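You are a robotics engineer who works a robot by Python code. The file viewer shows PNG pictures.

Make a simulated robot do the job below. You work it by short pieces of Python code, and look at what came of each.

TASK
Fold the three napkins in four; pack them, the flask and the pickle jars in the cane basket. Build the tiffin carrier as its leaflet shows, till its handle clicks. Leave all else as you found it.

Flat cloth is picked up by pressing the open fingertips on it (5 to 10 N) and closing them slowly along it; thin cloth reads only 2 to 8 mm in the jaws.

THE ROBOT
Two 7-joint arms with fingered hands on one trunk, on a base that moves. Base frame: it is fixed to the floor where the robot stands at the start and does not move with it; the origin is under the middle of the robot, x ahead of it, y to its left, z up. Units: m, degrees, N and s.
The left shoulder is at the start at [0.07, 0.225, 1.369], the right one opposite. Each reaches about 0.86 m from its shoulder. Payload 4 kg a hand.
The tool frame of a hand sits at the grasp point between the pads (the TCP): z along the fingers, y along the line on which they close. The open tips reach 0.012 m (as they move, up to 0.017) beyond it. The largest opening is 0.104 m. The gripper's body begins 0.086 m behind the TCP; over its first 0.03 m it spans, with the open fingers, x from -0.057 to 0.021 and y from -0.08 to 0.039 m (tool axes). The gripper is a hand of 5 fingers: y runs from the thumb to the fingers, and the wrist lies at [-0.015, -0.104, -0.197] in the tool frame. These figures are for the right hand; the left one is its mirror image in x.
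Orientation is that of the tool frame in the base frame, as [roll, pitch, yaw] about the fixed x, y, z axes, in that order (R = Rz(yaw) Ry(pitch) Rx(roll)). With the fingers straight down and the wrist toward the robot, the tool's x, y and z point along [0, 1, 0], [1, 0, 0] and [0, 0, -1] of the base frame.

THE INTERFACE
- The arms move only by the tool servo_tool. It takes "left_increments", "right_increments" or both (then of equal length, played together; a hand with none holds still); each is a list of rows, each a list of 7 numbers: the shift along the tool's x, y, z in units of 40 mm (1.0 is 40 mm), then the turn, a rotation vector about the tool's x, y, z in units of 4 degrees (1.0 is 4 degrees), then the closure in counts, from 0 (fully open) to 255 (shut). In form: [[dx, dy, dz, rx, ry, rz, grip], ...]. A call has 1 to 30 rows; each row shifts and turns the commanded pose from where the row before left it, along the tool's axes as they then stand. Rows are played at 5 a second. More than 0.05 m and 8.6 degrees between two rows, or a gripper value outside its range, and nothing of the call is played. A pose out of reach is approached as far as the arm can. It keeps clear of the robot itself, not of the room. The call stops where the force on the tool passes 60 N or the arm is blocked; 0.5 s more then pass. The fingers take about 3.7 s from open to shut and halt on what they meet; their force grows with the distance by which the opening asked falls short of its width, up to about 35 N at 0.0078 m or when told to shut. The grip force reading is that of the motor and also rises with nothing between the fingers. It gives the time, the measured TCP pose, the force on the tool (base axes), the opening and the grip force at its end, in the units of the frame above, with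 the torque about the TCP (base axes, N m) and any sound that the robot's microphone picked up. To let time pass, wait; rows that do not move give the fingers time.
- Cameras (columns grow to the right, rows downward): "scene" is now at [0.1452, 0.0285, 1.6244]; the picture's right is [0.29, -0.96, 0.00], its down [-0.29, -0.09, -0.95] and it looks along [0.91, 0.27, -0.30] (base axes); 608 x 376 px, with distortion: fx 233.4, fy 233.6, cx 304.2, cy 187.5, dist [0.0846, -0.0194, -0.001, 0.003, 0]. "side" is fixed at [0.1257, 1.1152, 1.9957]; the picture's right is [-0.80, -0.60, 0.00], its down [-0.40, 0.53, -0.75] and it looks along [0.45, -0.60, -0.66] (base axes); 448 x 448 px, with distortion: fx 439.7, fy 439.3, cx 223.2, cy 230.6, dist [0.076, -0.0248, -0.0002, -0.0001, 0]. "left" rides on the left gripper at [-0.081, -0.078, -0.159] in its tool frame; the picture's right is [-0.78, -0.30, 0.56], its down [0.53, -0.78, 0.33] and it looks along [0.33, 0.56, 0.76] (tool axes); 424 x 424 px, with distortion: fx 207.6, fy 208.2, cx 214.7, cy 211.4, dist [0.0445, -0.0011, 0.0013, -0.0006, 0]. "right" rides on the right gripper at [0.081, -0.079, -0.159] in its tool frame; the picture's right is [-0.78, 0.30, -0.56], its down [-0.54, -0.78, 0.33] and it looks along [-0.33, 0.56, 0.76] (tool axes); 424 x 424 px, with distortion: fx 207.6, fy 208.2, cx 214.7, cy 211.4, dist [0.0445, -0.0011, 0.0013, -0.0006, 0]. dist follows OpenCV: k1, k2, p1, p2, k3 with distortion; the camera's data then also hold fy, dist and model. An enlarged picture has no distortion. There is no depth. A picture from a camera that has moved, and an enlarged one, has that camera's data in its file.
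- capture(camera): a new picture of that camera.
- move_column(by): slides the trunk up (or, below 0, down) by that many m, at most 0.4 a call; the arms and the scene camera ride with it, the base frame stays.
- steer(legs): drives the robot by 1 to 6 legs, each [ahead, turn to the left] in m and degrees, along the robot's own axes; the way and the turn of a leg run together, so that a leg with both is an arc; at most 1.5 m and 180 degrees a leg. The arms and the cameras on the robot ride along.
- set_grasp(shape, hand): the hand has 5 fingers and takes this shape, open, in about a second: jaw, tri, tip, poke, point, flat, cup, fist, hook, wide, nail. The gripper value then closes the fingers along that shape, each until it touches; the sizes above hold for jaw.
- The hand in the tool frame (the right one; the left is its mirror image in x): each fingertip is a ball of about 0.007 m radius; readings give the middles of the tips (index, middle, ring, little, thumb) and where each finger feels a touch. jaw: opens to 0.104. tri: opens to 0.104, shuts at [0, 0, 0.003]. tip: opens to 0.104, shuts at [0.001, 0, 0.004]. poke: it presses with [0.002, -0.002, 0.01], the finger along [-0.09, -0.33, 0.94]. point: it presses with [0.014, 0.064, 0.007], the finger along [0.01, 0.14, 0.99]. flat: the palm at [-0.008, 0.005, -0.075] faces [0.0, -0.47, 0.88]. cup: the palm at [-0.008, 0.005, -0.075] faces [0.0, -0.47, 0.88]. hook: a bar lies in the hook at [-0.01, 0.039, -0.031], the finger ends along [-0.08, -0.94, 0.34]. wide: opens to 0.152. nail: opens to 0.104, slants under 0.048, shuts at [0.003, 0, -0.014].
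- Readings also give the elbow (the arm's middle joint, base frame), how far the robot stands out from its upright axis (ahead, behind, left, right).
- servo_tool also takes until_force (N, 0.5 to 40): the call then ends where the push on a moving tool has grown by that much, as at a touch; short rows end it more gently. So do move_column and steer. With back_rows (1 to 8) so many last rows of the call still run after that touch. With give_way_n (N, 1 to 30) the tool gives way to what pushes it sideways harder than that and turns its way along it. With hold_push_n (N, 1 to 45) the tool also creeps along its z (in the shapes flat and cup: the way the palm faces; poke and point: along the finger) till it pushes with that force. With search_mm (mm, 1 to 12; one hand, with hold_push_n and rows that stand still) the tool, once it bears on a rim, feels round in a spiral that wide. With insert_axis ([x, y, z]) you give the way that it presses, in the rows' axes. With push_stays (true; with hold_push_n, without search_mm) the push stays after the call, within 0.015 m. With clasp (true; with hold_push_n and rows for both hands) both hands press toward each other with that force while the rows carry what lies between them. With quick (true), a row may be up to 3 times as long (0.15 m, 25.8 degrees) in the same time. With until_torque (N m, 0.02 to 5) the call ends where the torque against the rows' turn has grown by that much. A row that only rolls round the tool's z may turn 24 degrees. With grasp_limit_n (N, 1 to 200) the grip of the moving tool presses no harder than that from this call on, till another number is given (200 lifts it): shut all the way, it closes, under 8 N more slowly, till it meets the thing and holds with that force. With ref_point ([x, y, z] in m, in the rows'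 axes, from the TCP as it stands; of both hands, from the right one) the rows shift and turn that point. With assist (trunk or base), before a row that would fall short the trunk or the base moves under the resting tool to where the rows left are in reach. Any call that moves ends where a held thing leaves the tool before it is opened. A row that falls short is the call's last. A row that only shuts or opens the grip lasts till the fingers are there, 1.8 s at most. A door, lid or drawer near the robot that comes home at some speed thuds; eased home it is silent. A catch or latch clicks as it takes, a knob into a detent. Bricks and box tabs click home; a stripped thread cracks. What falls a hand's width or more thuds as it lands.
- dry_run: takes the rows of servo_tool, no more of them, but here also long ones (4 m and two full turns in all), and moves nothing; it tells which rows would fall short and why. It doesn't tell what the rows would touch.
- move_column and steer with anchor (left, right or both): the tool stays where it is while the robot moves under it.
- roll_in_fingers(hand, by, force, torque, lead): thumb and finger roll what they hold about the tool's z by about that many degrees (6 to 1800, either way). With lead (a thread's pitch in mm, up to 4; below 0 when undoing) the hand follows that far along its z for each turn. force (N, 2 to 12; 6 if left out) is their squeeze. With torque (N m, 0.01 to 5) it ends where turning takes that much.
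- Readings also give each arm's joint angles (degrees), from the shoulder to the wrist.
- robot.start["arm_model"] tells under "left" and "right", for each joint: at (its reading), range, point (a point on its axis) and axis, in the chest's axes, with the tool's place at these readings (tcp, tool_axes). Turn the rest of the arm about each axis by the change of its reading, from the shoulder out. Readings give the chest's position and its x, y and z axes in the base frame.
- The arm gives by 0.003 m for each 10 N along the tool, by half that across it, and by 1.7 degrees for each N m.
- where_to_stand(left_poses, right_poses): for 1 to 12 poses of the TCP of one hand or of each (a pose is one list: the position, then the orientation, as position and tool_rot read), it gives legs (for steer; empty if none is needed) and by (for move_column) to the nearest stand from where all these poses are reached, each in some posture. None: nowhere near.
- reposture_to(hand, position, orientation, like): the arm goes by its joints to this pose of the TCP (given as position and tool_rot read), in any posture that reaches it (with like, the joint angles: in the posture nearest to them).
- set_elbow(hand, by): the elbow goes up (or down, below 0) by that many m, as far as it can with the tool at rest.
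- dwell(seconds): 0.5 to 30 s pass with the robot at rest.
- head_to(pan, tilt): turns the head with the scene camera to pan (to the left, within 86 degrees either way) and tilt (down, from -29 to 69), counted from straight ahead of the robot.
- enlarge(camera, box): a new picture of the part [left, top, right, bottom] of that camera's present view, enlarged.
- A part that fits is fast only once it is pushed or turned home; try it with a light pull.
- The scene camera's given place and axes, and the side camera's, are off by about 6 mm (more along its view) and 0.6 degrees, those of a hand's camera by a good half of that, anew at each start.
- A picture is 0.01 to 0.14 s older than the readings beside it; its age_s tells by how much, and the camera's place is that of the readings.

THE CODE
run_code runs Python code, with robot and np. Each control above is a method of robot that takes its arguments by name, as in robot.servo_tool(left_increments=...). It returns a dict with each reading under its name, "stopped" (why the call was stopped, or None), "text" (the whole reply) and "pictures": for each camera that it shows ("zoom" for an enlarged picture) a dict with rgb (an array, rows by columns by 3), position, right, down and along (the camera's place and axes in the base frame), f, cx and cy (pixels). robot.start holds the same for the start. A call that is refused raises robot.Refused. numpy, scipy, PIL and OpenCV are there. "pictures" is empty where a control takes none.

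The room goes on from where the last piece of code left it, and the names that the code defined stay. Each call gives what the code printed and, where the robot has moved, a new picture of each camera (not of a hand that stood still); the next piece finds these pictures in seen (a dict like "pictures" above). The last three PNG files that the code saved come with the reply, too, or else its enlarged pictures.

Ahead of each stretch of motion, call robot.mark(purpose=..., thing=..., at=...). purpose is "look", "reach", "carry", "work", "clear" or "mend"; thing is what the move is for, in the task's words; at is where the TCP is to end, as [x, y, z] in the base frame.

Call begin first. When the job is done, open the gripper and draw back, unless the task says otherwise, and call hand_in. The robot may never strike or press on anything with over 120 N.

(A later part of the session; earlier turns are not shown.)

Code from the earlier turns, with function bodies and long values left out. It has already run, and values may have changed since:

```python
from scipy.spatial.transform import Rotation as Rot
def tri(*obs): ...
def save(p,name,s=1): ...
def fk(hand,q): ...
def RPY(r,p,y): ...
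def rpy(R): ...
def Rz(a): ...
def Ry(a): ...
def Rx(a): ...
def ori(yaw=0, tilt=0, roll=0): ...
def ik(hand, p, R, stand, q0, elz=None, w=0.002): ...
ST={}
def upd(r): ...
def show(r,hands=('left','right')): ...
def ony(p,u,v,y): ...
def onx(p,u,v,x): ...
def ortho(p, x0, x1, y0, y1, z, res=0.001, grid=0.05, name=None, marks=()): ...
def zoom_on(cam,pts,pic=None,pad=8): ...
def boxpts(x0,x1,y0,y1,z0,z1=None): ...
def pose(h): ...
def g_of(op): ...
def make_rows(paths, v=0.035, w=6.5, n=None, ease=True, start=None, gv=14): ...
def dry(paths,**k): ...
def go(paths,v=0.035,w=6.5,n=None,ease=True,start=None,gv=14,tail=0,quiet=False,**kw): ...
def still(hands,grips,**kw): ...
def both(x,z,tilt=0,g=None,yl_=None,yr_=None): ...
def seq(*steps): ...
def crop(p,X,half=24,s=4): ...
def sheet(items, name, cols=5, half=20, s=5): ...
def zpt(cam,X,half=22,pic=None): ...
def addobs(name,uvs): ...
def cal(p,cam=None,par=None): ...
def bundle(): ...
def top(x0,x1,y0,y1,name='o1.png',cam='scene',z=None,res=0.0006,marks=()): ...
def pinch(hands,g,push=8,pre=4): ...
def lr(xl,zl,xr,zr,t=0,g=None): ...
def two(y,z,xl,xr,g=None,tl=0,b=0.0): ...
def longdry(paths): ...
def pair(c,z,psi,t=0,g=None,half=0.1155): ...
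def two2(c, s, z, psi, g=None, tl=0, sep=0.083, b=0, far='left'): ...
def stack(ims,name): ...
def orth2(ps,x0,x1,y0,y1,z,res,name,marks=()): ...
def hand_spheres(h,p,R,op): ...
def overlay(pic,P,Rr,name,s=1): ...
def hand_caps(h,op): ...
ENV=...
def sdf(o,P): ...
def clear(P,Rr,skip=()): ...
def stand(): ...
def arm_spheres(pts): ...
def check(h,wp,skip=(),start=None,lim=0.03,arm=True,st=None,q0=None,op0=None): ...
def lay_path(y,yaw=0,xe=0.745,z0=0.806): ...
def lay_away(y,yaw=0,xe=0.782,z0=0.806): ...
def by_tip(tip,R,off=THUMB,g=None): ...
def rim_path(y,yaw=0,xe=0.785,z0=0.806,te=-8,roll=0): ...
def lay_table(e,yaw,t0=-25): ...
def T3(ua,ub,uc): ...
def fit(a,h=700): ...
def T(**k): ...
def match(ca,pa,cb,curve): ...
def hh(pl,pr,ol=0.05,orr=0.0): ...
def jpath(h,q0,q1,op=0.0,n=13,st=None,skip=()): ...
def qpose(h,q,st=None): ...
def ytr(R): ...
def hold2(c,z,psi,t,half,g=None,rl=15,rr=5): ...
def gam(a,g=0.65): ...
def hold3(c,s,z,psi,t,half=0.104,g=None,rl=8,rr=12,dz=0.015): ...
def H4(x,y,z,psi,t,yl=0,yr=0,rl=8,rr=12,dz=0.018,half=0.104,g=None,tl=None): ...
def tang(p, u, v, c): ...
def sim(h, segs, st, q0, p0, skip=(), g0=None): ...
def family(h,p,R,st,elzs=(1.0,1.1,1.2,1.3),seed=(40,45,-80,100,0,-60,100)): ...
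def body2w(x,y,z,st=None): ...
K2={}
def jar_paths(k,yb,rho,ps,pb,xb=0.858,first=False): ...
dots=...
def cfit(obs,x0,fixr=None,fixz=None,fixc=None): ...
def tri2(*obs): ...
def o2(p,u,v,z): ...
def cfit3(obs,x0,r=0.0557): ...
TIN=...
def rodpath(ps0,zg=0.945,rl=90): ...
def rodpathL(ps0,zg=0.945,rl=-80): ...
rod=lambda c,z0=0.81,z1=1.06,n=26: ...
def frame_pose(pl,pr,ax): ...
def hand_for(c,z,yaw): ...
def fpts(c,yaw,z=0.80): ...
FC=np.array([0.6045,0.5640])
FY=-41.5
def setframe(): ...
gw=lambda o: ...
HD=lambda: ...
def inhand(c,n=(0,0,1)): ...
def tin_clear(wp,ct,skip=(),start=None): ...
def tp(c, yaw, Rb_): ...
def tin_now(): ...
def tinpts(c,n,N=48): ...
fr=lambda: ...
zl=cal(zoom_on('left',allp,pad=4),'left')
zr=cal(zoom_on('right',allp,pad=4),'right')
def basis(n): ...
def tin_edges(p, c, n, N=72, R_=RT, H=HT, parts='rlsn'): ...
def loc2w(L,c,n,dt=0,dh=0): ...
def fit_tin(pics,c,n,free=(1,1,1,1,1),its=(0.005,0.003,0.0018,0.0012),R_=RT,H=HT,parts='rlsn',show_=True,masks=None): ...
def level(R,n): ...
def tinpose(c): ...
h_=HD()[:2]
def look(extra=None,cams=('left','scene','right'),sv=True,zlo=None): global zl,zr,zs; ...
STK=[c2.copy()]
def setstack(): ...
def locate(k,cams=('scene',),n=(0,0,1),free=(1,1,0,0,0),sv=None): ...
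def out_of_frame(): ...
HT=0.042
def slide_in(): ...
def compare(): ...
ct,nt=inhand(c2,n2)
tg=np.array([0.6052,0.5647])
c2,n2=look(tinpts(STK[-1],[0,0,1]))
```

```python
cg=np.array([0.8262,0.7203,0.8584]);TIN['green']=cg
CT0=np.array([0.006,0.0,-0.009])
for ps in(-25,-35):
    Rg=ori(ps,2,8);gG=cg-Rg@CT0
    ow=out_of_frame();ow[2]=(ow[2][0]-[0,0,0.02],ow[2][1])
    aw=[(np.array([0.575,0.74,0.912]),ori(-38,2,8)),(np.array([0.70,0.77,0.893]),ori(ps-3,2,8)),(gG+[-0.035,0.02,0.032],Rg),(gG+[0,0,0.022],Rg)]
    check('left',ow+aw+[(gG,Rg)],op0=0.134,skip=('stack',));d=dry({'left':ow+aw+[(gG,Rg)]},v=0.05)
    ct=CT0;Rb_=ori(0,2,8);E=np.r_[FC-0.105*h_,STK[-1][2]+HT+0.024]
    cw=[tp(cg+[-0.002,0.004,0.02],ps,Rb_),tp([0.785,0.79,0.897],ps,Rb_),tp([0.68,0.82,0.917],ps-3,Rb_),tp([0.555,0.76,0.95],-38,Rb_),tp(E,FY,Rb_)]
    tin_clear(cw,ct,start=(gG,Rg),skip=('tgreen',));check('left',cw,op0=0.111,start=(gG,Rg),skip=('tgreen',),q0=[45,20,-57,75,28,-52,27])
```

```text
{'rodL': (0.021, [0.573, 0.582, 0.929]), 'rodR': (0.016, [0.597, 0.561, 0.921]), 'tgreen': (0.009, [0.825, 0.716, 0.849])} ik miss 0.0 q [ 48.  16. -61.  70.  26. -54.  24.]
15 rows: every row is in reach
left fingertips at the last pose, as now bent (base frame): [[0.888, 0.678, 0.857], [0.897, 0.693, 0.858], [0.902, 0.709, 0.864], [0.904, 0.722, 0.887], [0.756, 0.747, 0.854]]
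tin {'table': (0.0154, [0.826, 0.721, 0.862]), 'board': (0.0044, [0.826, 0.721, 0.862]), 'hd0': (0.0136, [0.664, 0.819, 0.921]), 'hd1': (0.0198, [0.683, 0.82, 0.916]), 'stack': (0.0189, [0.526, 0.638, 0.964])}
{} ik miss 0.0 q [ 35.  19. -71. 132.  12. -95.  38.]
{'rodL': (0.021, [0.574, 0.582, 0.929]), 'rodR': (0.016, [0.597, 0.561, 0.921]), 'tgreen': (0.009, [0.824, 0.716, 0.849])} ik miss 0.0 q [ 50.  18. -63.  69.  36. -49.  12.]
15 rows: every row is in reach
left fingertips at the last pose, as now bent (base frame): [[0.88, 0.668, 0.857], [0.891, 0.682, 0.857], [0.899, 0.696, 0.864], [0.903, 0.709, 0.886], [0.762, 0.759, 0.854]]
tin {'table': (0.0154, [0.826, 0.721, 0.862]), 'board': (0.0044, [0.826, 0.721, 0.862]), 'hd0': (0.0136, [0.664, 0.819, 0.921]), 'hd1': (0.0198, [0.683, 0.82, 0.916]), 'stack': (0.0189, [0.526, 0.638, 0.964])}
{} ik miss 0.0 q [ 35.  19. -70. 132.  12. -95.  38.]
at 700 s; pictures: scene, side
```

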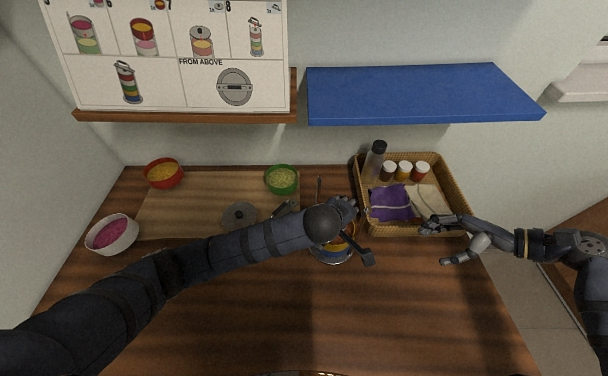

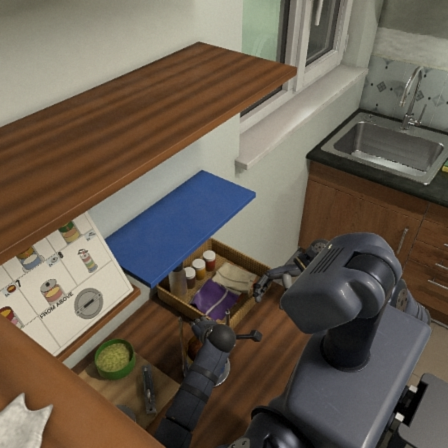

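```python
ps=-35
r=go({'left':ow},v=0.02,quiet=True)
robot.mark(purpose='reach',thing='green tin of the tiffin carrier',at=gG.tolist())
if not r['stopped']: r=go({'left':aw},v=0.035)
cg,ng=locate('green',('left',),free=(1,1,1,1,1),sv='a.png')
pics=[cal(zoom_on(cm,tinpts(STK[-1],[0,0,1]),pad=6),cm) for cm in('scene','right')]
for p in pics: fit_tin([p],STK[-1],[0,0,1],free=(1,1,1,0,0))
c_,n_=fit_tin(pics,STK[-1],[0,0,1]);dots(pics[1],tinpts(c_,n_,32),'b.png')
```

```text
t 705.8 stopped: None | base [0.1668, 0.6622, -0.7] chest z 1.2719
  left [0.8233, 0.7147, 0.8703] [178.2, -7.7, 54.7] F [0.7, -0.3, -0.8] M [-0.16, 0.21, -0.08] open 0.134 gf 0.1 q [51.3, 19.3, -62.3, 71.9, 36.9, -52.3, 11.8] el [0.495, 0.976, 1.081]
  * left joints allow a turn about the tool's z of [70.0, -100.0]
  * stops so far 2
c [0.8253 0.7204 0.8595] tilt deg [0.4 0.2] med 0.06 n [83]
c [0.6049 0.5642 0.9013] tilt deg [0. 0.] med 0.11 n [100]
c [0.6048 0.5631 0.8998] tilt deg [0. 0.] med 0.15 n [105]
c [0.6058 0.5641 0.8988] tilt deg [0.2 0.2] med 0.22 n [103, 106]
at 706 s; pictures: scene, left, side, a.png, b.png
```

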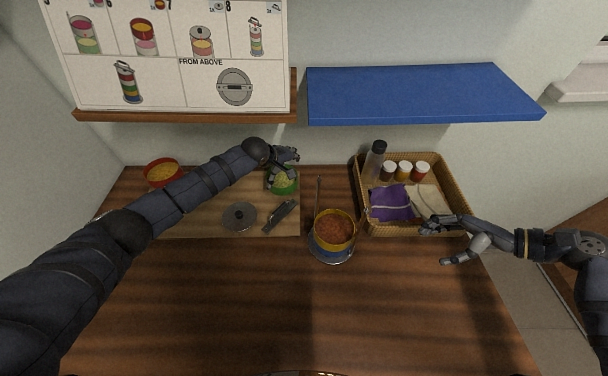

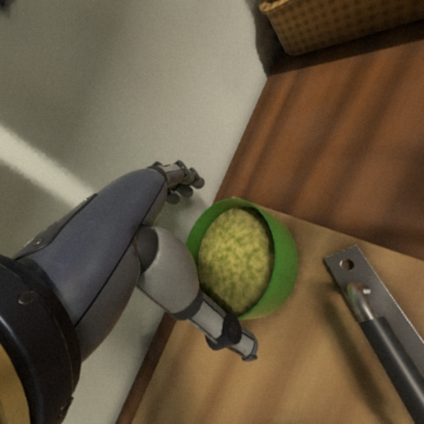

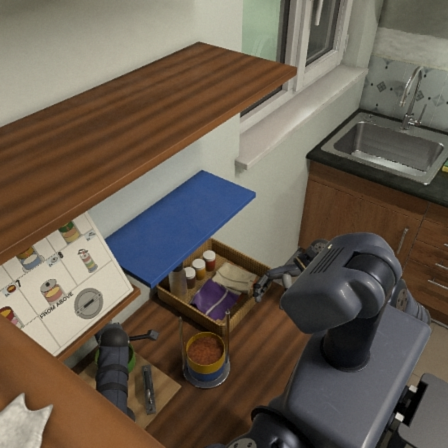

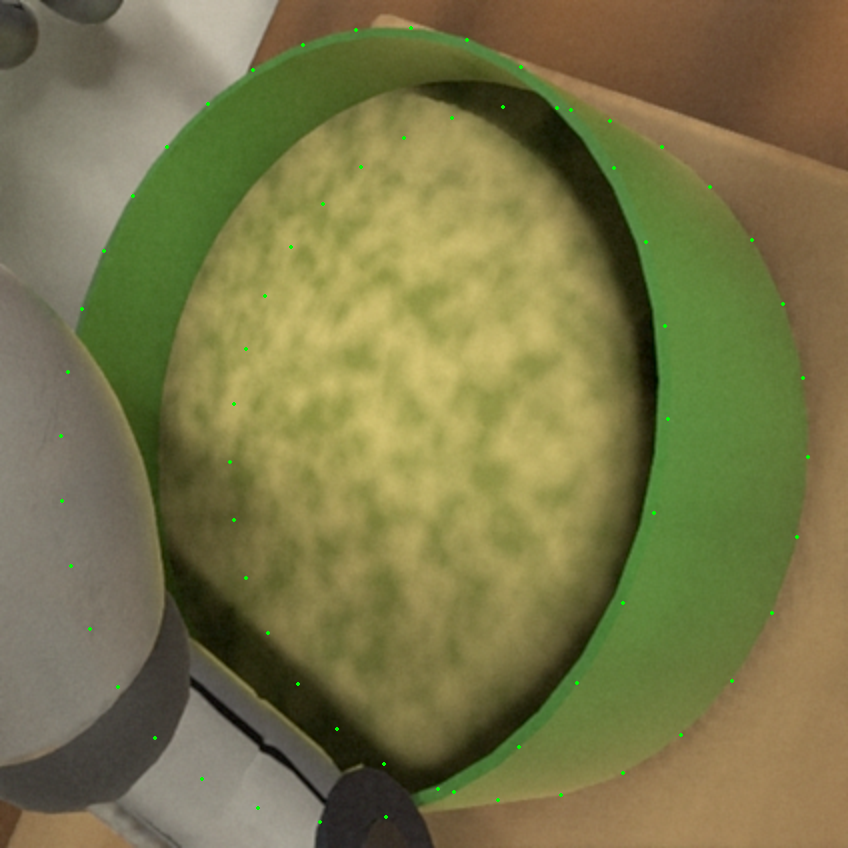

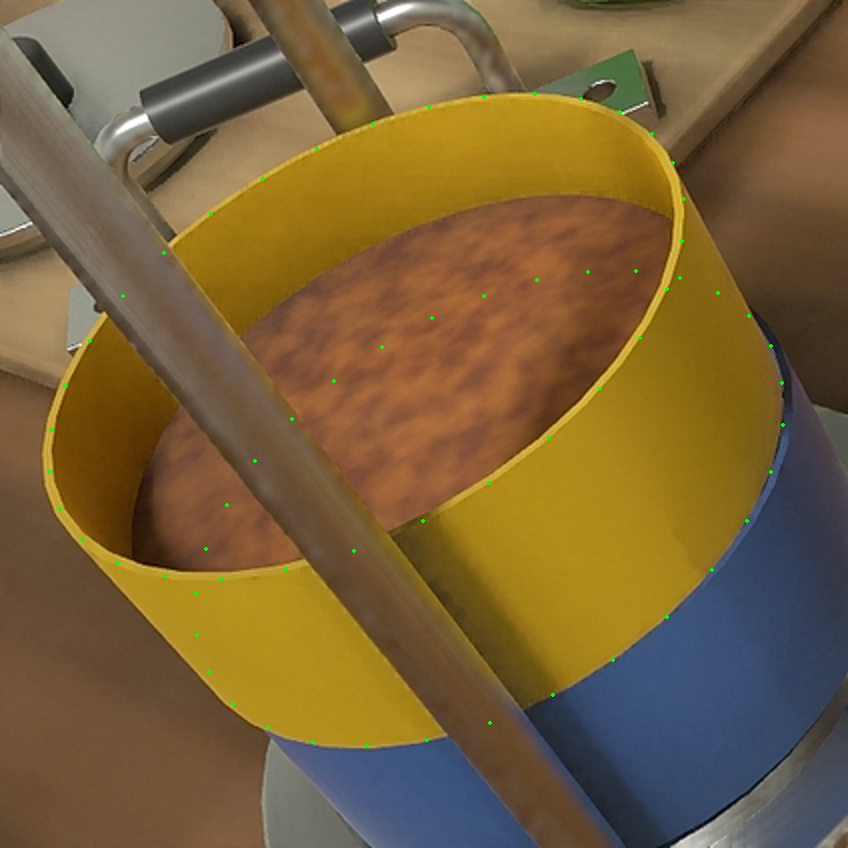

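```python
STK[-1]=np.array([0.6055,0.564,0.899]);setstack()
cg=np.array([0.8254,0.7204,0.859]);TIN['green']=cg
gG=cg-Rg@CT0
r=go({'left':[(gG,Rg,gw(0.128))]},v=0.012,quiet=True)
r=still('left',[gw(0.095)]*3,grasp_limit_n=17);print(ST['left_fingertips'])
c2,n2=locate('green',('left',),free=(1,1,1,1,1),sv='a.png')
ct,nt=inhand(c2,n2);print(ct)
ENV.pop('tgreen');Rb_=Rz(-ps)@pose('left')[1]
E=np.r_[FC-0.105*h_,STK[-1][2]+HT+0.024]
cw=[tp(c2+[-0.002,0.004,0.02],ps,Rb_),tp([0.785,0.79,0.897],ps,Rb_),tp([0.68,0.82,0.92],ps-2,Rb_),tp([0.555,0.76,0.95],-39,Rb_),tp(E,FY,Rb_)]
tin_clear(cw,ct);check('left',cw,op0=0.111);d=dry({'left':cw},v=0.05)
```

```text
t 708.7 stopped: None | base [0.1668, 0.6622, -0.7] chest z 1.2719
  left [0.8229, 0.7169, 0.851] [177.5, -8.1, 55.5] F [-0.4, 0.6, 3.2] M [-0.15, 0.1, 0.0] open 0.1128 gf 17.4 q [49.6, 18.8, -62.5, 70.1, 34.8, -49.4, 12.4] el [0.489, 0.973, 1.073]
  * left_mean force [0.39, 0.25, 2.48]
  * left_touch [[-0.0043, 0.0563, -0.004], [0.0116, 0.056, 0.0026], [0.0245, 0.0524, -0.0011], None, [-0.0002, -0.054, -0.0033]]
  * right_mean force [-2.18, 2.72, -2.23]
  * left joints allow a turn about the tool's z of [60.0, -100.0]
  * stops so far 2
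[[-0.0059, 0.0608, 0.0002], [0.0115, 0.0611, 0.0032], [0.028, 0.0578, -0.0004], [0.0424, 0.0549, -0.0174], [-0.0001, -0.059, -0.0001]]
c [0.8263 0.7198 0.8591] tilt deg [0.5 0.3] med 0.07 n [74]
[ 0.0054  0.0015 -0.0073]
tin {'table': (0.016, [0.826, 0.72, 0.863]), 'board': (0.005, [0.826, 0.72, 0.863]), 'hd0': (0.0159, [0.665, 0.819, 0.923]), 'stack': (0.0189, [0.526, 0.638, 0.965])}
{} ik miss 0.0 q [ 36.  20. -71. 132.  11. -95.  39.]
14 rows: every row is in reach
left fingertips at the last pose, as now bent (base frame): [[0.564, 0.587, 0.958], [0.576, 0.6, 0.957], [0.584, 0.614, 0.962], [0.59, 0.626, 0.982], [0.478, 0.671, 0.954]]
at 709 s; pictures: scene, left, side, a.png
```

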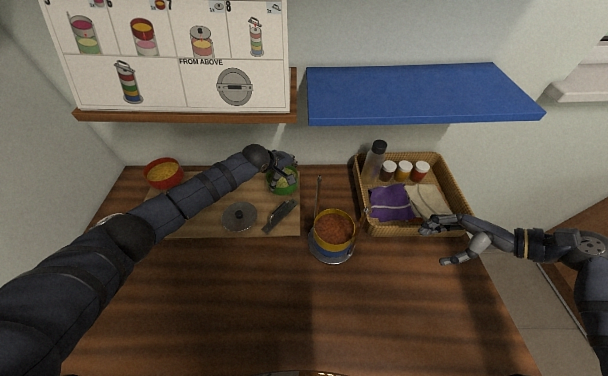

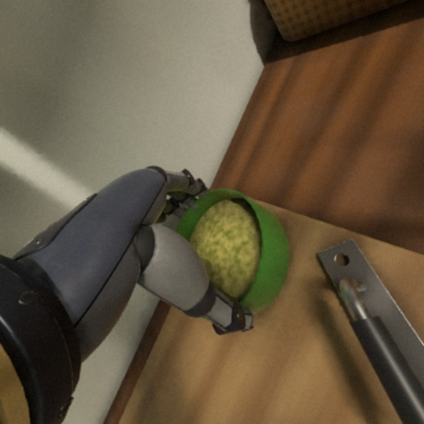

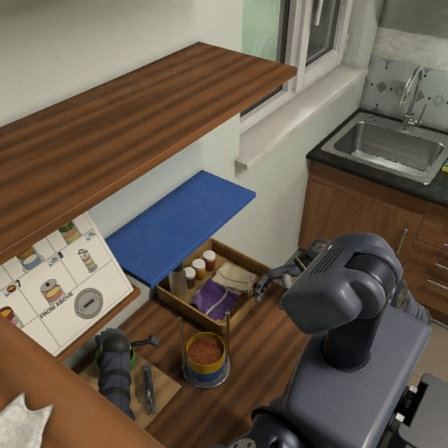

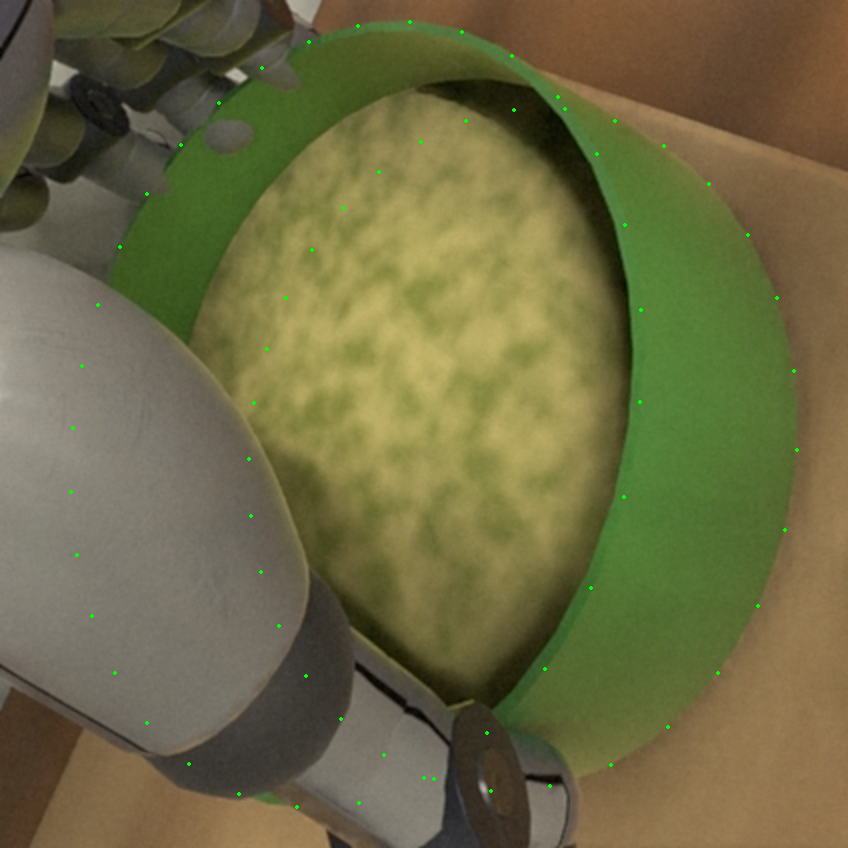

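```python
robot.mark(purpose='carry',thing='green tin onto the yellow tin',at=tp(np.r_[FC,STK[-1][2]+HT],FY,Rb_)[0].tolist())
def held(show_=False):
    c_,n_=tin_now();z=cal(zoom_on('left',tinpts(c_,n_),pad=6),'left');c,n=fit_tin([z],c_,n_,show_=False);a,_=inhand(c,n)
    print('in hand',a.round(4),'tilt',np.degrees(n[:2]).round(1),ST.get('left_touch'),ST['left_finger_force']);return a[2]<-0.004 and np.degrees(np.hypot(*n[:2]))<4
r=go({'left':cw[:1]},v=0.009,quiet=True)
if not r['stopped'] and held():
    r=go({'left':cw[1:]},v=0.022,w=4)
    held();c2,n2=look(tinpts(STK[-1],[0,0,1]))
```

```text
in hand [ 0.0052  0.0014 -0.0068] tilt [ 0.5 -0.4] [[-0.0049, 0.0561, -0.0041], [0.0103, 0.0563, 0.0032], [0.0267, 0.0519, -0.001], None, [-0.0001, -0.0545, -0.0029]] 16.8
t 715.5 stopped: None | base [0.1668, 0.6622, -0.7] chest z 1.2724
  left [0.5209, 0.632, 0.9556] [177.7, -8.3, 48.9] F [1.6, 1.6, -2.0] M [-0.24, 0.41, -0.06] open 0.112 gf 17.1 q [35.3, 19.7, -71.4, 132.6, 10.9, -95.1, 39.0] el [0.429, 0.978, 1.017]
  * left_touch [[-0.0038, 0.0558, -0.0041], [0.0111, 0.0547, 0.0036], [0.0256, 0.0525, -0.0014], None, [0.0, -0.0537, -0.004]]
  * left joints allow a turn about the tool's z of [250.0, -50.0]
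  * stops so far 2
in hand [ 0.0052  0.0009 -0.0069] tilt [ 0.6 -0. ] [[-0.0038, 0.0558, -0.0041], [0.0111, 0.0547, 0.0036], [0.0256, 0.0525, -0.0014], None, [0.0, -0.0537, -0.004]] 17.1
model [0.5246 0.6345 0.9637] [ 0.5 -0.1]
c [0.5241 0.6347 0.9633] tilt deg [0.6 0. ] med 0.08 n [76]
c [0.5239 0.6334 0.9635] tilt deg [ 1. -0.] med 0.18 n [89]
c [0.5242 0.6346 0.9631] tilt deg [ 0.7 -0.2] med 0.18 n [76, 91, 49]
at 715 s; pictures: scene, left, side, a.png, b.png, c.png
```

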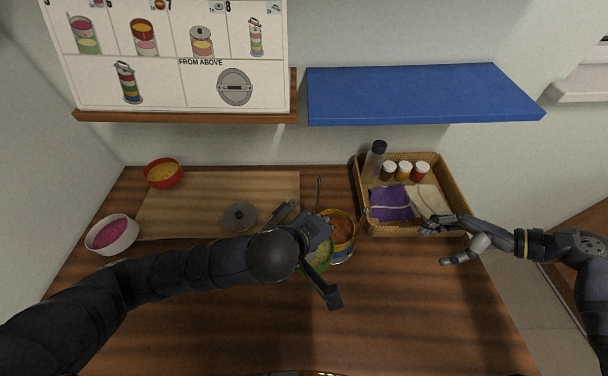

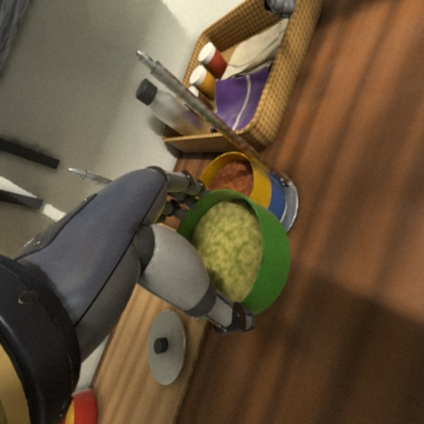

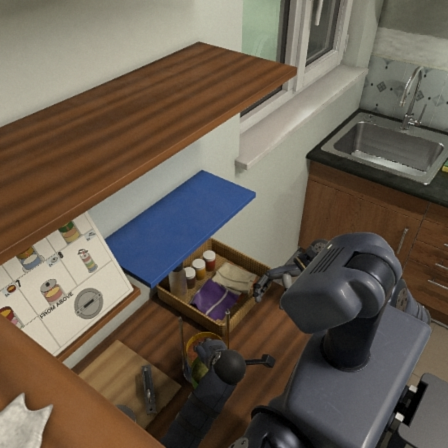

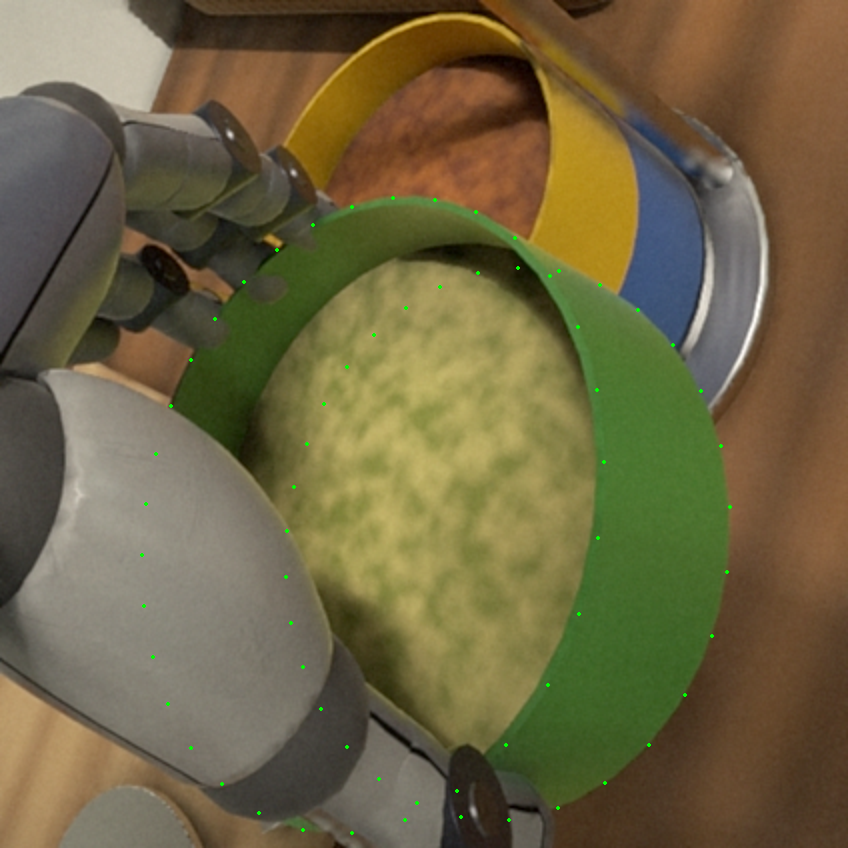

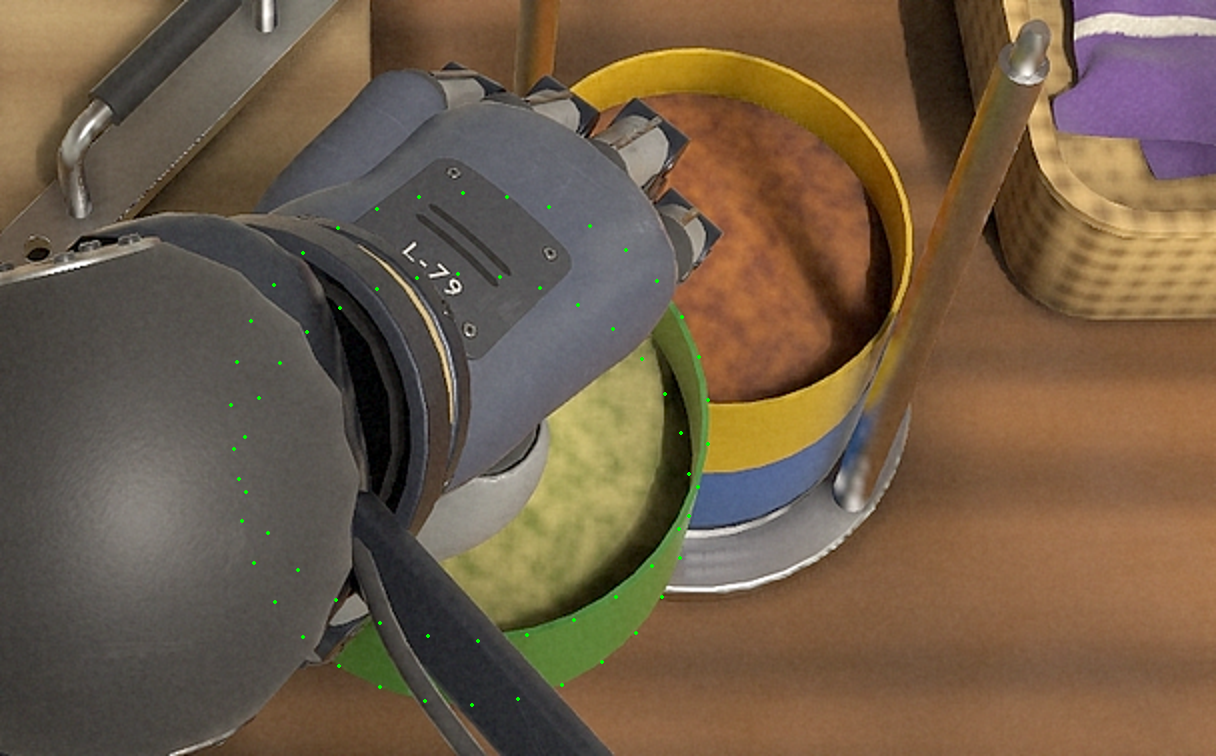

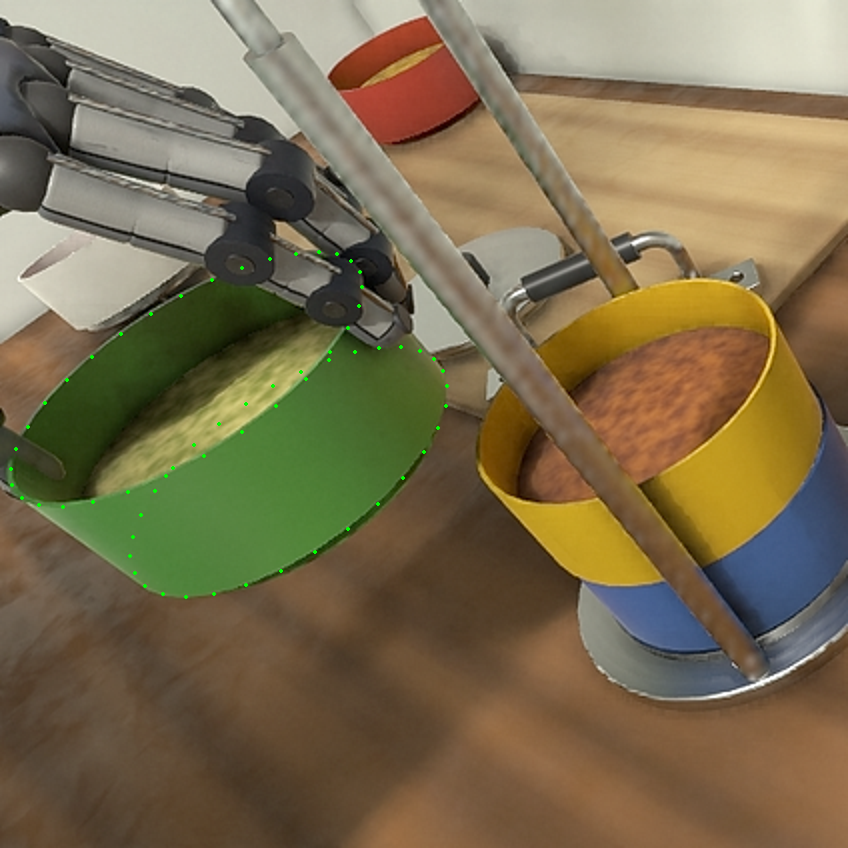

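```python
ct,nt=inhand(c2,n2);RH=pose('left')[1]
r=slide_in();c2,n2=compare()
```

```text
tin {'rodL': (0.0027, [0.603, 0.566, 0.952]), 'rodR': (0.0039, [0.603, 0.566, 0.952]), 'stack': (0.0055, [0.606, 0.564, 0.952])}
{'rodL': (0.016, [0.562, 0.596, 0.952]), 'rodR': (0.02, [0.595, 0.567, 0.945])} ik miss 0.0 q [ 42.   9. -69. 110.  15. -86.  35.]
6 rows: every row is in reach
left fingertips at the last pose, as now bent (base frame): [[0.645, 0.517, 0.946], [0.655, 0.53, 0.946], [0.663, 0.545, 0.95], [0.669, 0.555, 0.971], [0.558, 0.601, 0.942]]
t 718.4 stopped: None | base [0.1668, 0.6622, -0.7] chest z 1.2724
  left [0.6024, 0.5612, 0.9445] [177.7, -8.2, 48.9] F [0.3, -0.2, -2.4] M [-0.15, 0.16, -0.03] open 0.111 gf 17.4 q [41.2, 8.3, -68.5, 110.4, 14.4, -86.4, 34.1] el [0.462, 0.913, 1.029]
  * left_touch [[-0.0032, 0.056, 0.0002], [0.011, 0.0561, 0.0028], [0.0261, 0.0525, 0.0056], None, [0.0008, -0.0539, -0.0007]]
  * left joints allow a turn about the tool's z of [180.0, -50.0]
  * stops so far 2
model [0.6057 0.5639 0.952 ] [ 0.8 -0.1]
c [0.6051 0.5633 0.9476] tilt deg [2.2 0.9] med 0.15 n [60]
c [0.605  0.5616 0.9474] tilt deg [2.3 1.1] med 0.14 n [95]
c [0.6056 0.5631 0.9466] tilt deg [2.2 1. ] med 0.23 n [63, 94, 54]
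held bottom - lower rim (mm) [-2.3 -1.2  6.9] lower [0.6058 0.5638 0.8988]
held bottom - lower rim (mm) [-1.1 -0.8  4.3] lower [0.6044 0.5616 0.9012]
at 718 s; pictures: scene, left, side, a.png, b.png, c.png
```

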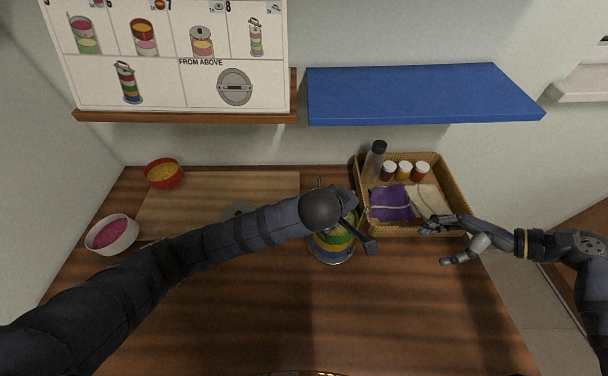

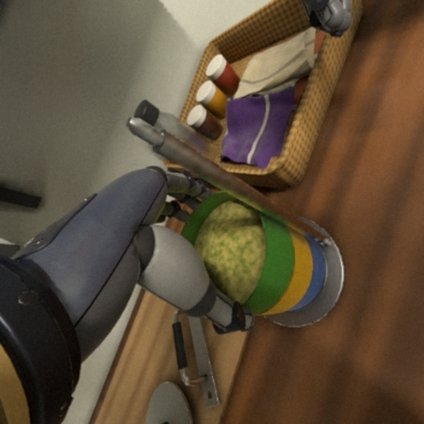

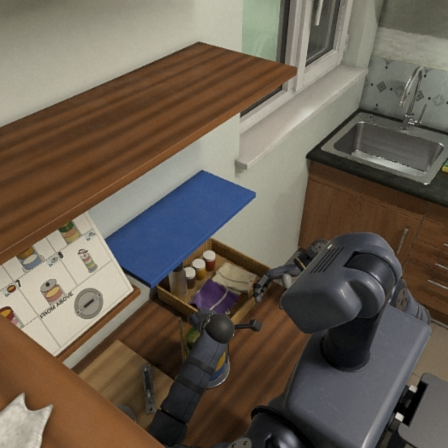

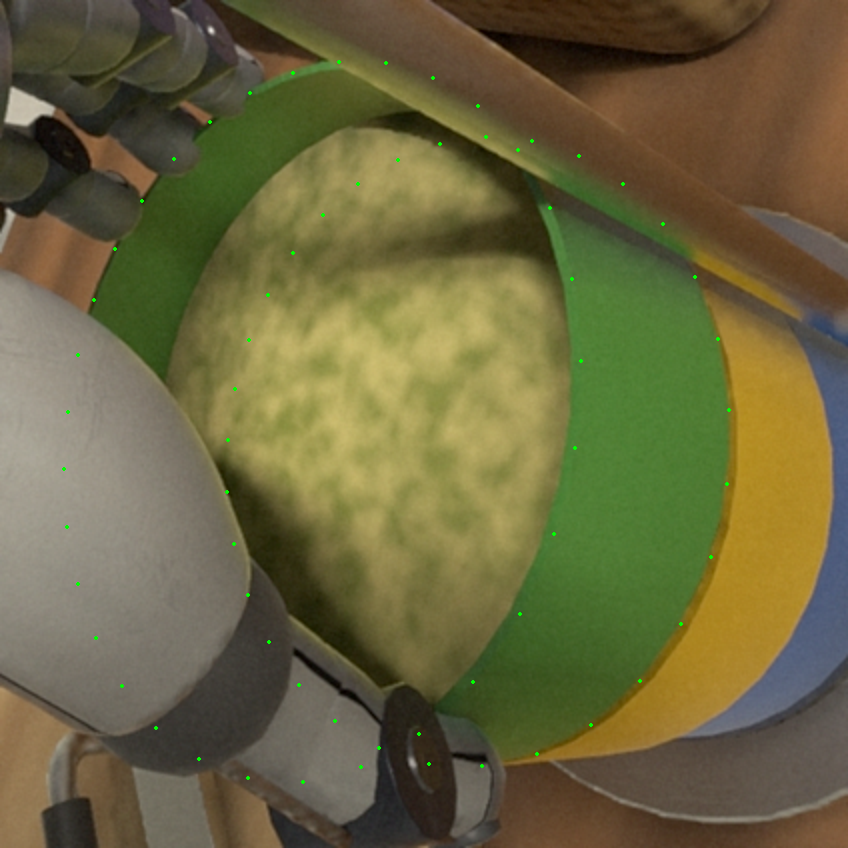

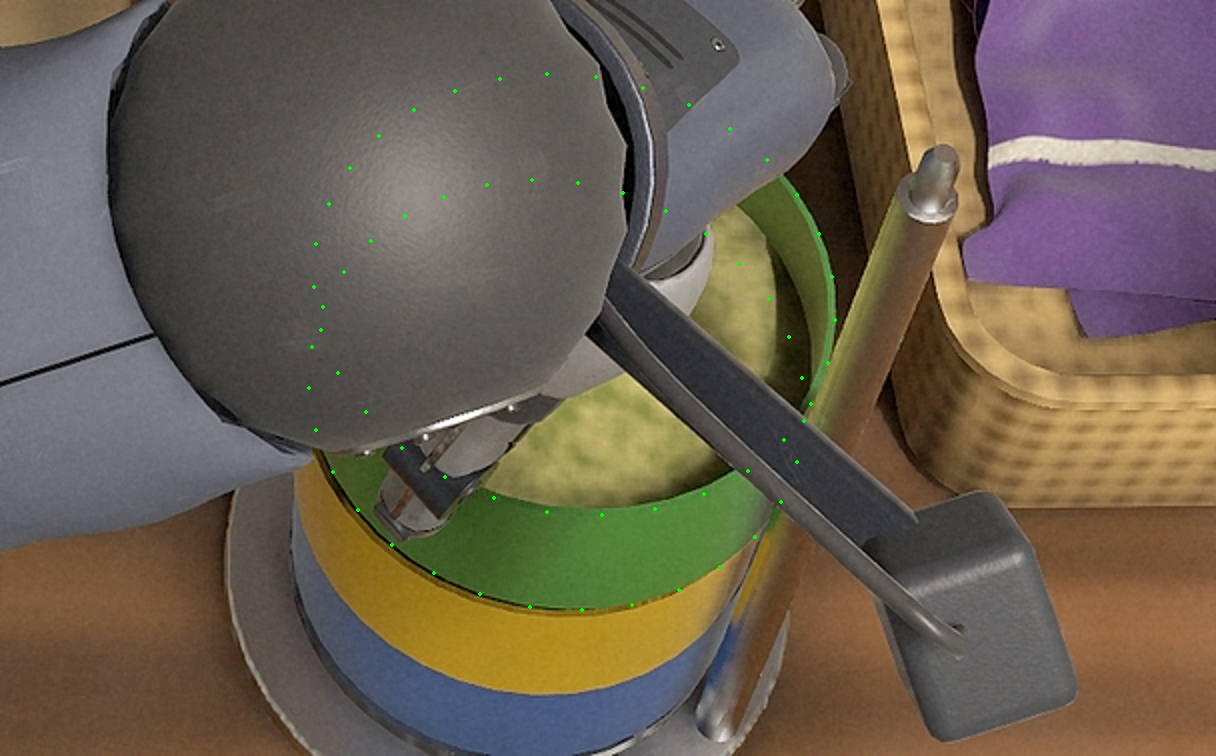

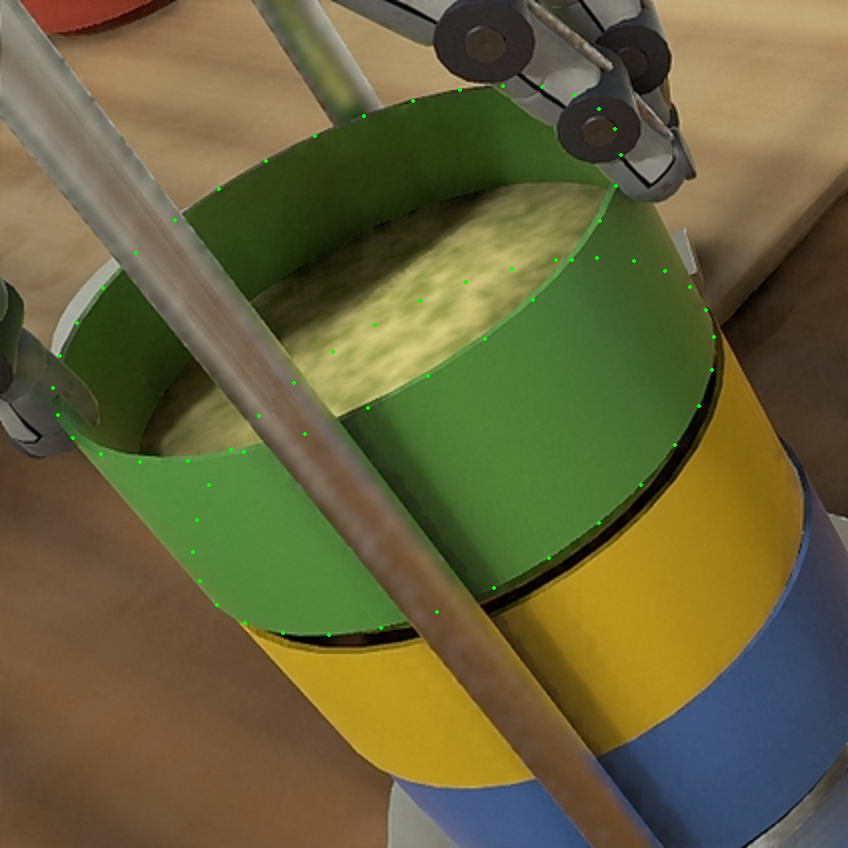

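```python
ct,nt=inhand(c2,n2);RH=pose('left')[1]
tg=np.array([0.6063,0.5640])
r=go({'left':[tinpose(np.r_[tg,0.9445]),tinpose(np.r_[tg,0.9365])]},v=0.003,ease=False,until_force=6)
c2,n2=compare()
```

```text
t 719.9 stopped: stopped in row 4 (left hand): the force on the tool changed by as much as was asked; the commanded pose now lies on the row's line, as far along as the tool got | base [0.1669, 0.6622, -0.7] chest z 1.2723
  left [0.6036, 0.5611, 0.9388] [177.3, -8.4, 49.0] F [0.2, -0.6, 0.1] M [0.15, 0.04, 0.07] open 0.112 gf 16.4 q [40.6, 8.6, -68.8, 109.9, 13.5, -85.3, 34.1] el [0.46, 0.915, 1.027]
  * left_touch [[-0.0046, 0.0567, 0.0012], [0.0107, 0.0567, 0.0032], [0.0261, 0.0514, 0.0043], None, [-0.0001, -0.0534, -0.001]]
  * left joints allow a turn about the tool's z of [170.0, -60.0]
  * stops so far 2
  * stopped in row 4 (left hand) the force on the tool changed by as much as was asked; the commanded pose now lies on the row's line, as far along as the tool got
model [0.6068 0.563  0.9409] [1.8 1.1]
c [0.6067 0.5633 0.9415] tilt deg [0.4 0.1] med 0.17 n [67]
c [0.6061 0.562  0.9421] tilt deg [ 0.8 -0. ] med 0.13 n [97]
c [0.6067 0.5632 0.9415] tilt deg [ 0.6 -0.1] med 0.19 n [64, 95, 56]
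held bottom - lower rim (mm) [ 1.7 -0.7 -0.2] lower [0.6047 0.564  0.8997]
held bottom - lower rim (mm) [ 1.8 -0.7 -0.2] lower [0.6038 0.5627 0.9004]
at 720 s; pictures: scene, left, side, a.png, b.png, c.png
```

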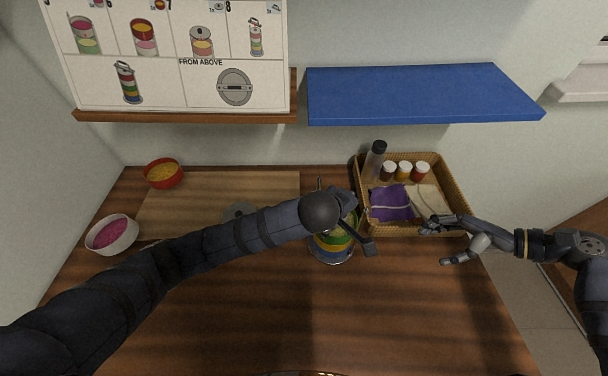

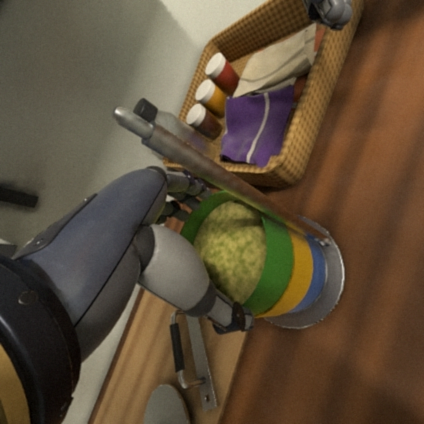

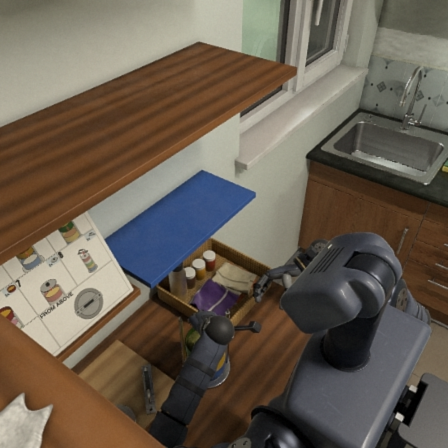

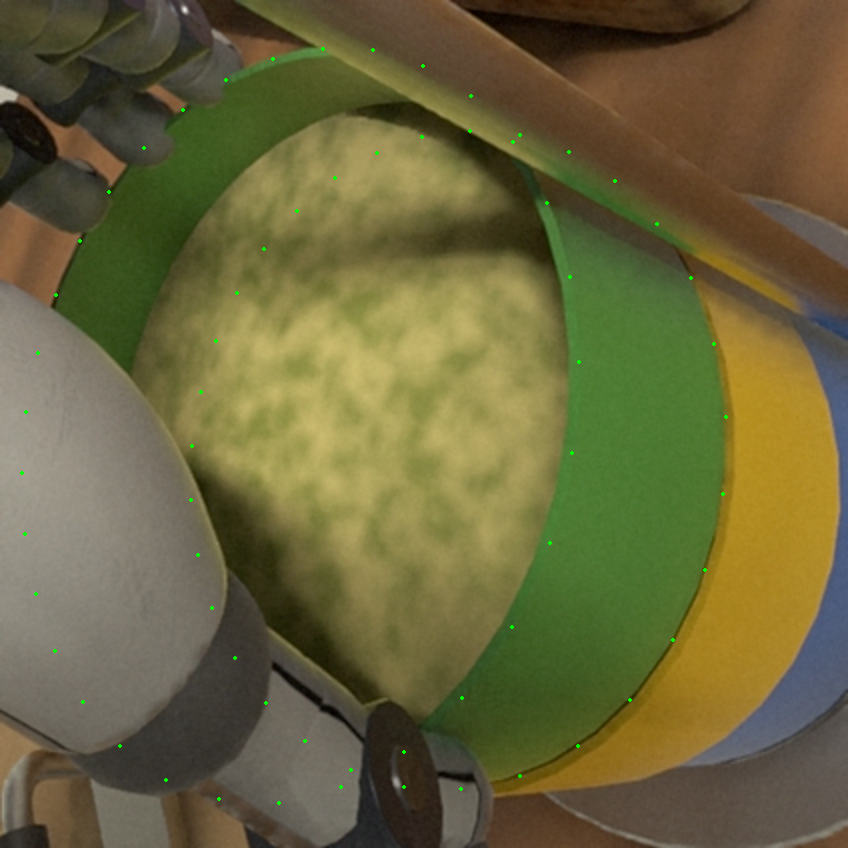

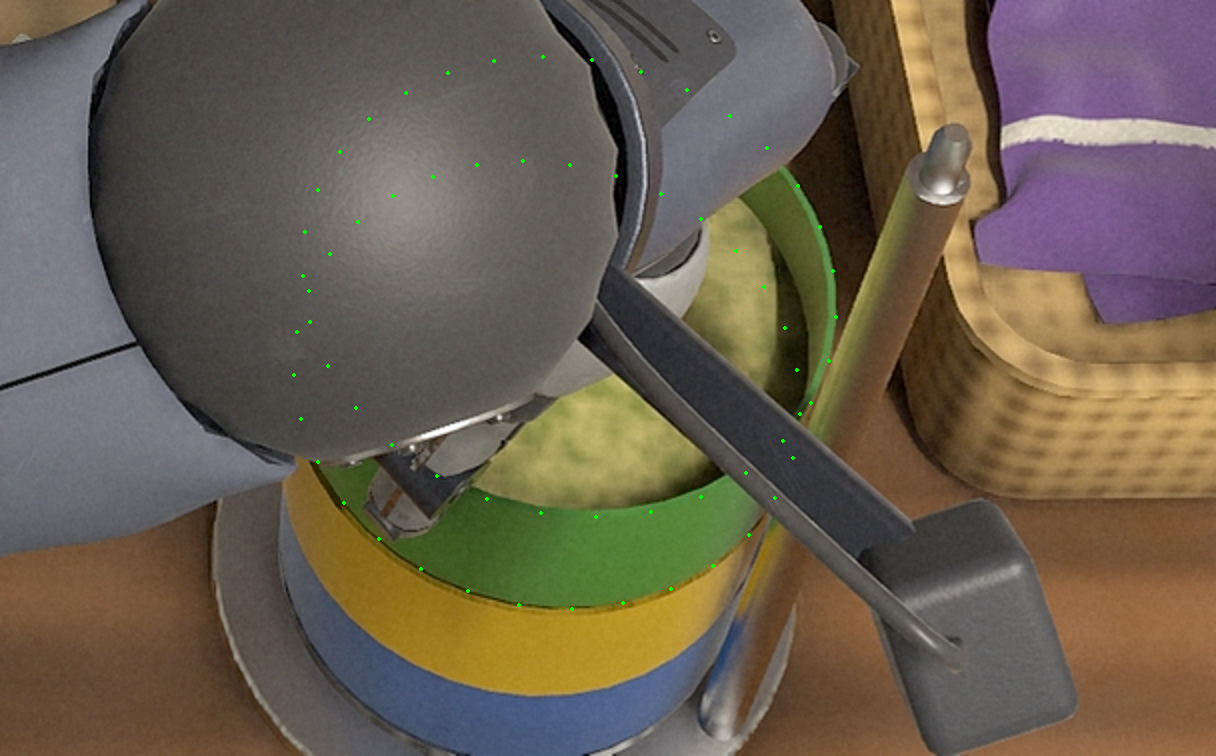

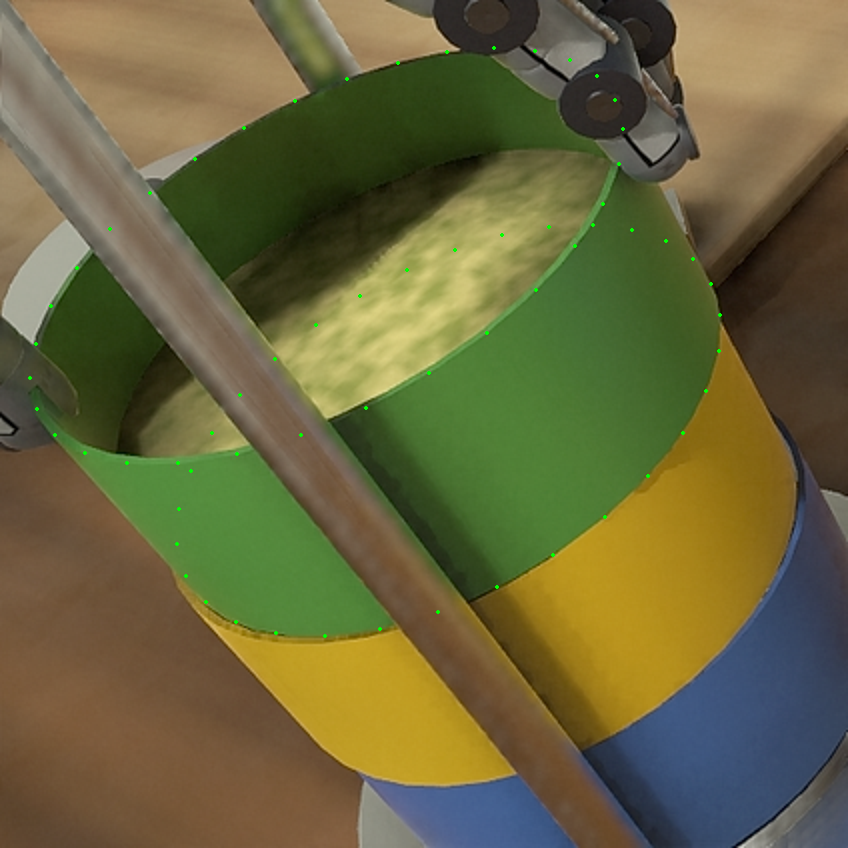

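```python
robot.mark(purpose='clear',thing='green tin',at=(pose('left')[0]+[0,0,0.03]).tolist())
r=still('left',[gw(0.118),gw(0.134)],grasp_limit_n=200)
c2,n2=look(tinpts(STK[-1],[0,0,1]),sv=False);STK.append(c2.copy());setstack();dots(zr,tinpts(c2,n2,32),'c.png')
nw=np.array([0.0114,0.1812,1]);nw/=np.linalg.norm(nw)
pics=[cal(zoom_on(cm,tinpts(TIN['white'],nw),pad=6),cm) for cm in('scene','right')]+[K2['lW']]
cwh,nw=fit_tin([pics[0],pics[2]],TIN['white'],nw);dots(pics[0],tinpts(cwh,nw,32),'a.png');dots(pics[2],tinpts(cwh,nw,32),'b.png')
Rt_=Rot.from_rotvec(np.cross([0,0,1],nw)).as_matrix()
ow=out_of_frame();ow[2]=(ow[2][0]-[0,0,0.02],ow[2][1])
for ps in(-15,0,15):
    Rg=Rt_@ori(ps,2,8);gW=cwh-Rg@CT0
    aw=[(np.array([0.55,0.82,0.95]),ori(-30,2,7)),(np.array([0.60,1.06,0.915]),ori(ps*0.6-10,2,2)),(gW+0.04*nw+[0,-0.03,0],Rg),(gW+0.022*nw,Rg)]
    best,worst,qs,pp,q=sim('left',[(ow,0.134,('stack',)),(aw[:1],0.134,()),(aw[1:]+[(gW,Rg)],0.134,('twhite',))],stand(),ST['left_joint angles'],pose('left'))
    print(ps,{k:v for k,v in best.items() if v[0]<0.04},worst);print(np.array(qs))
```

```text
t 721.5 stopped: None | base [0.1668, 0.6622, -0.7] chest z 1.2724
  left [0.6035, 0.5619, 0.9386] [177.4, -8.3, 49.0] F [0.1, -1.0, 0.6] M [0.27, 0.17, 0.09] open 0.1329 gf 0.1 q [40.6, 8.7, -68.7, 110.0, 13.7, -85.3, 34.1] el [0.46, 0.915, 1.027]
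  * left_mean force [0.08, -0.89, 0.51]
  * right_mean force [-1.56, 2.86, -1.87]
  * left joints allow a turn about the tool's z of [170.0, -60.0]
  * stops so far 2
model [0.6067 0.5638 0.9407] [1.9 1.2]
c [0.6062 0.5642 0.9415] tilt deg [0.3 0. ] med 0.09 n [76]
c [0.6059 0.5628 0.9418] tilt deg [0.4 0. ] med 0.09 n [104]
c [0.6064 0.564  0.9412] tilt deg [ 0.3 -0.1] med 0.14 n [78, 99, 51]
c [0.6255 1.1943 0.8581] tilt deg [0.1 9.8] med 0.27 n [113, 99]
-15 {'rodL': (0.014, [0.55, 0.61, 0.97]), 'rodR': (0.021, [0.6, 0.57, 0.97]), 'stack': (0.025, [0.53, 0.67, 0.96])} 4.2586475258534765e-05
[[ 36.  19. -69. 133.  12. -97.  38.]
 [ 25.  57. -54. 142.  23. -74.  41.]
 [ 12.  84. -48.  84. 130. -17. -53.]]
0 {'rodL': (0.014, [0.55, 0.61, 0.97]), 'rodR': (0.021, [0.6, 0.57, 0.97]), 'stack': (0.025, [0.53, 0.67, 0.96])} 2.2902746352835785e-05
[[ 36.  19. -69. 133.  12. -97.  38.]
 [ 25.  57. -54. 142.  23. -74.  41.]
 [ 14.  85. -51.  90.  75. -14.  14.]]
15 {'rodL': (0.014, [0.55, 0.61, 0.97]), 'rodR': (0.021, [0.6, 0.57, 0.97]), 'stack': (0.025, [0.53, 0.67, 0.96])} 5.865696775466686e-06
[[ 36.  19. -69. 133.  12. -97.  38.]
 [ 25.  57. -54. 142.  23. -74.  41.]
 [ 14.  83. -49.  94.  46. -26.  54.]]
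at 722 s; pictures: scene, left, side, c.png, a.png, b.png
```

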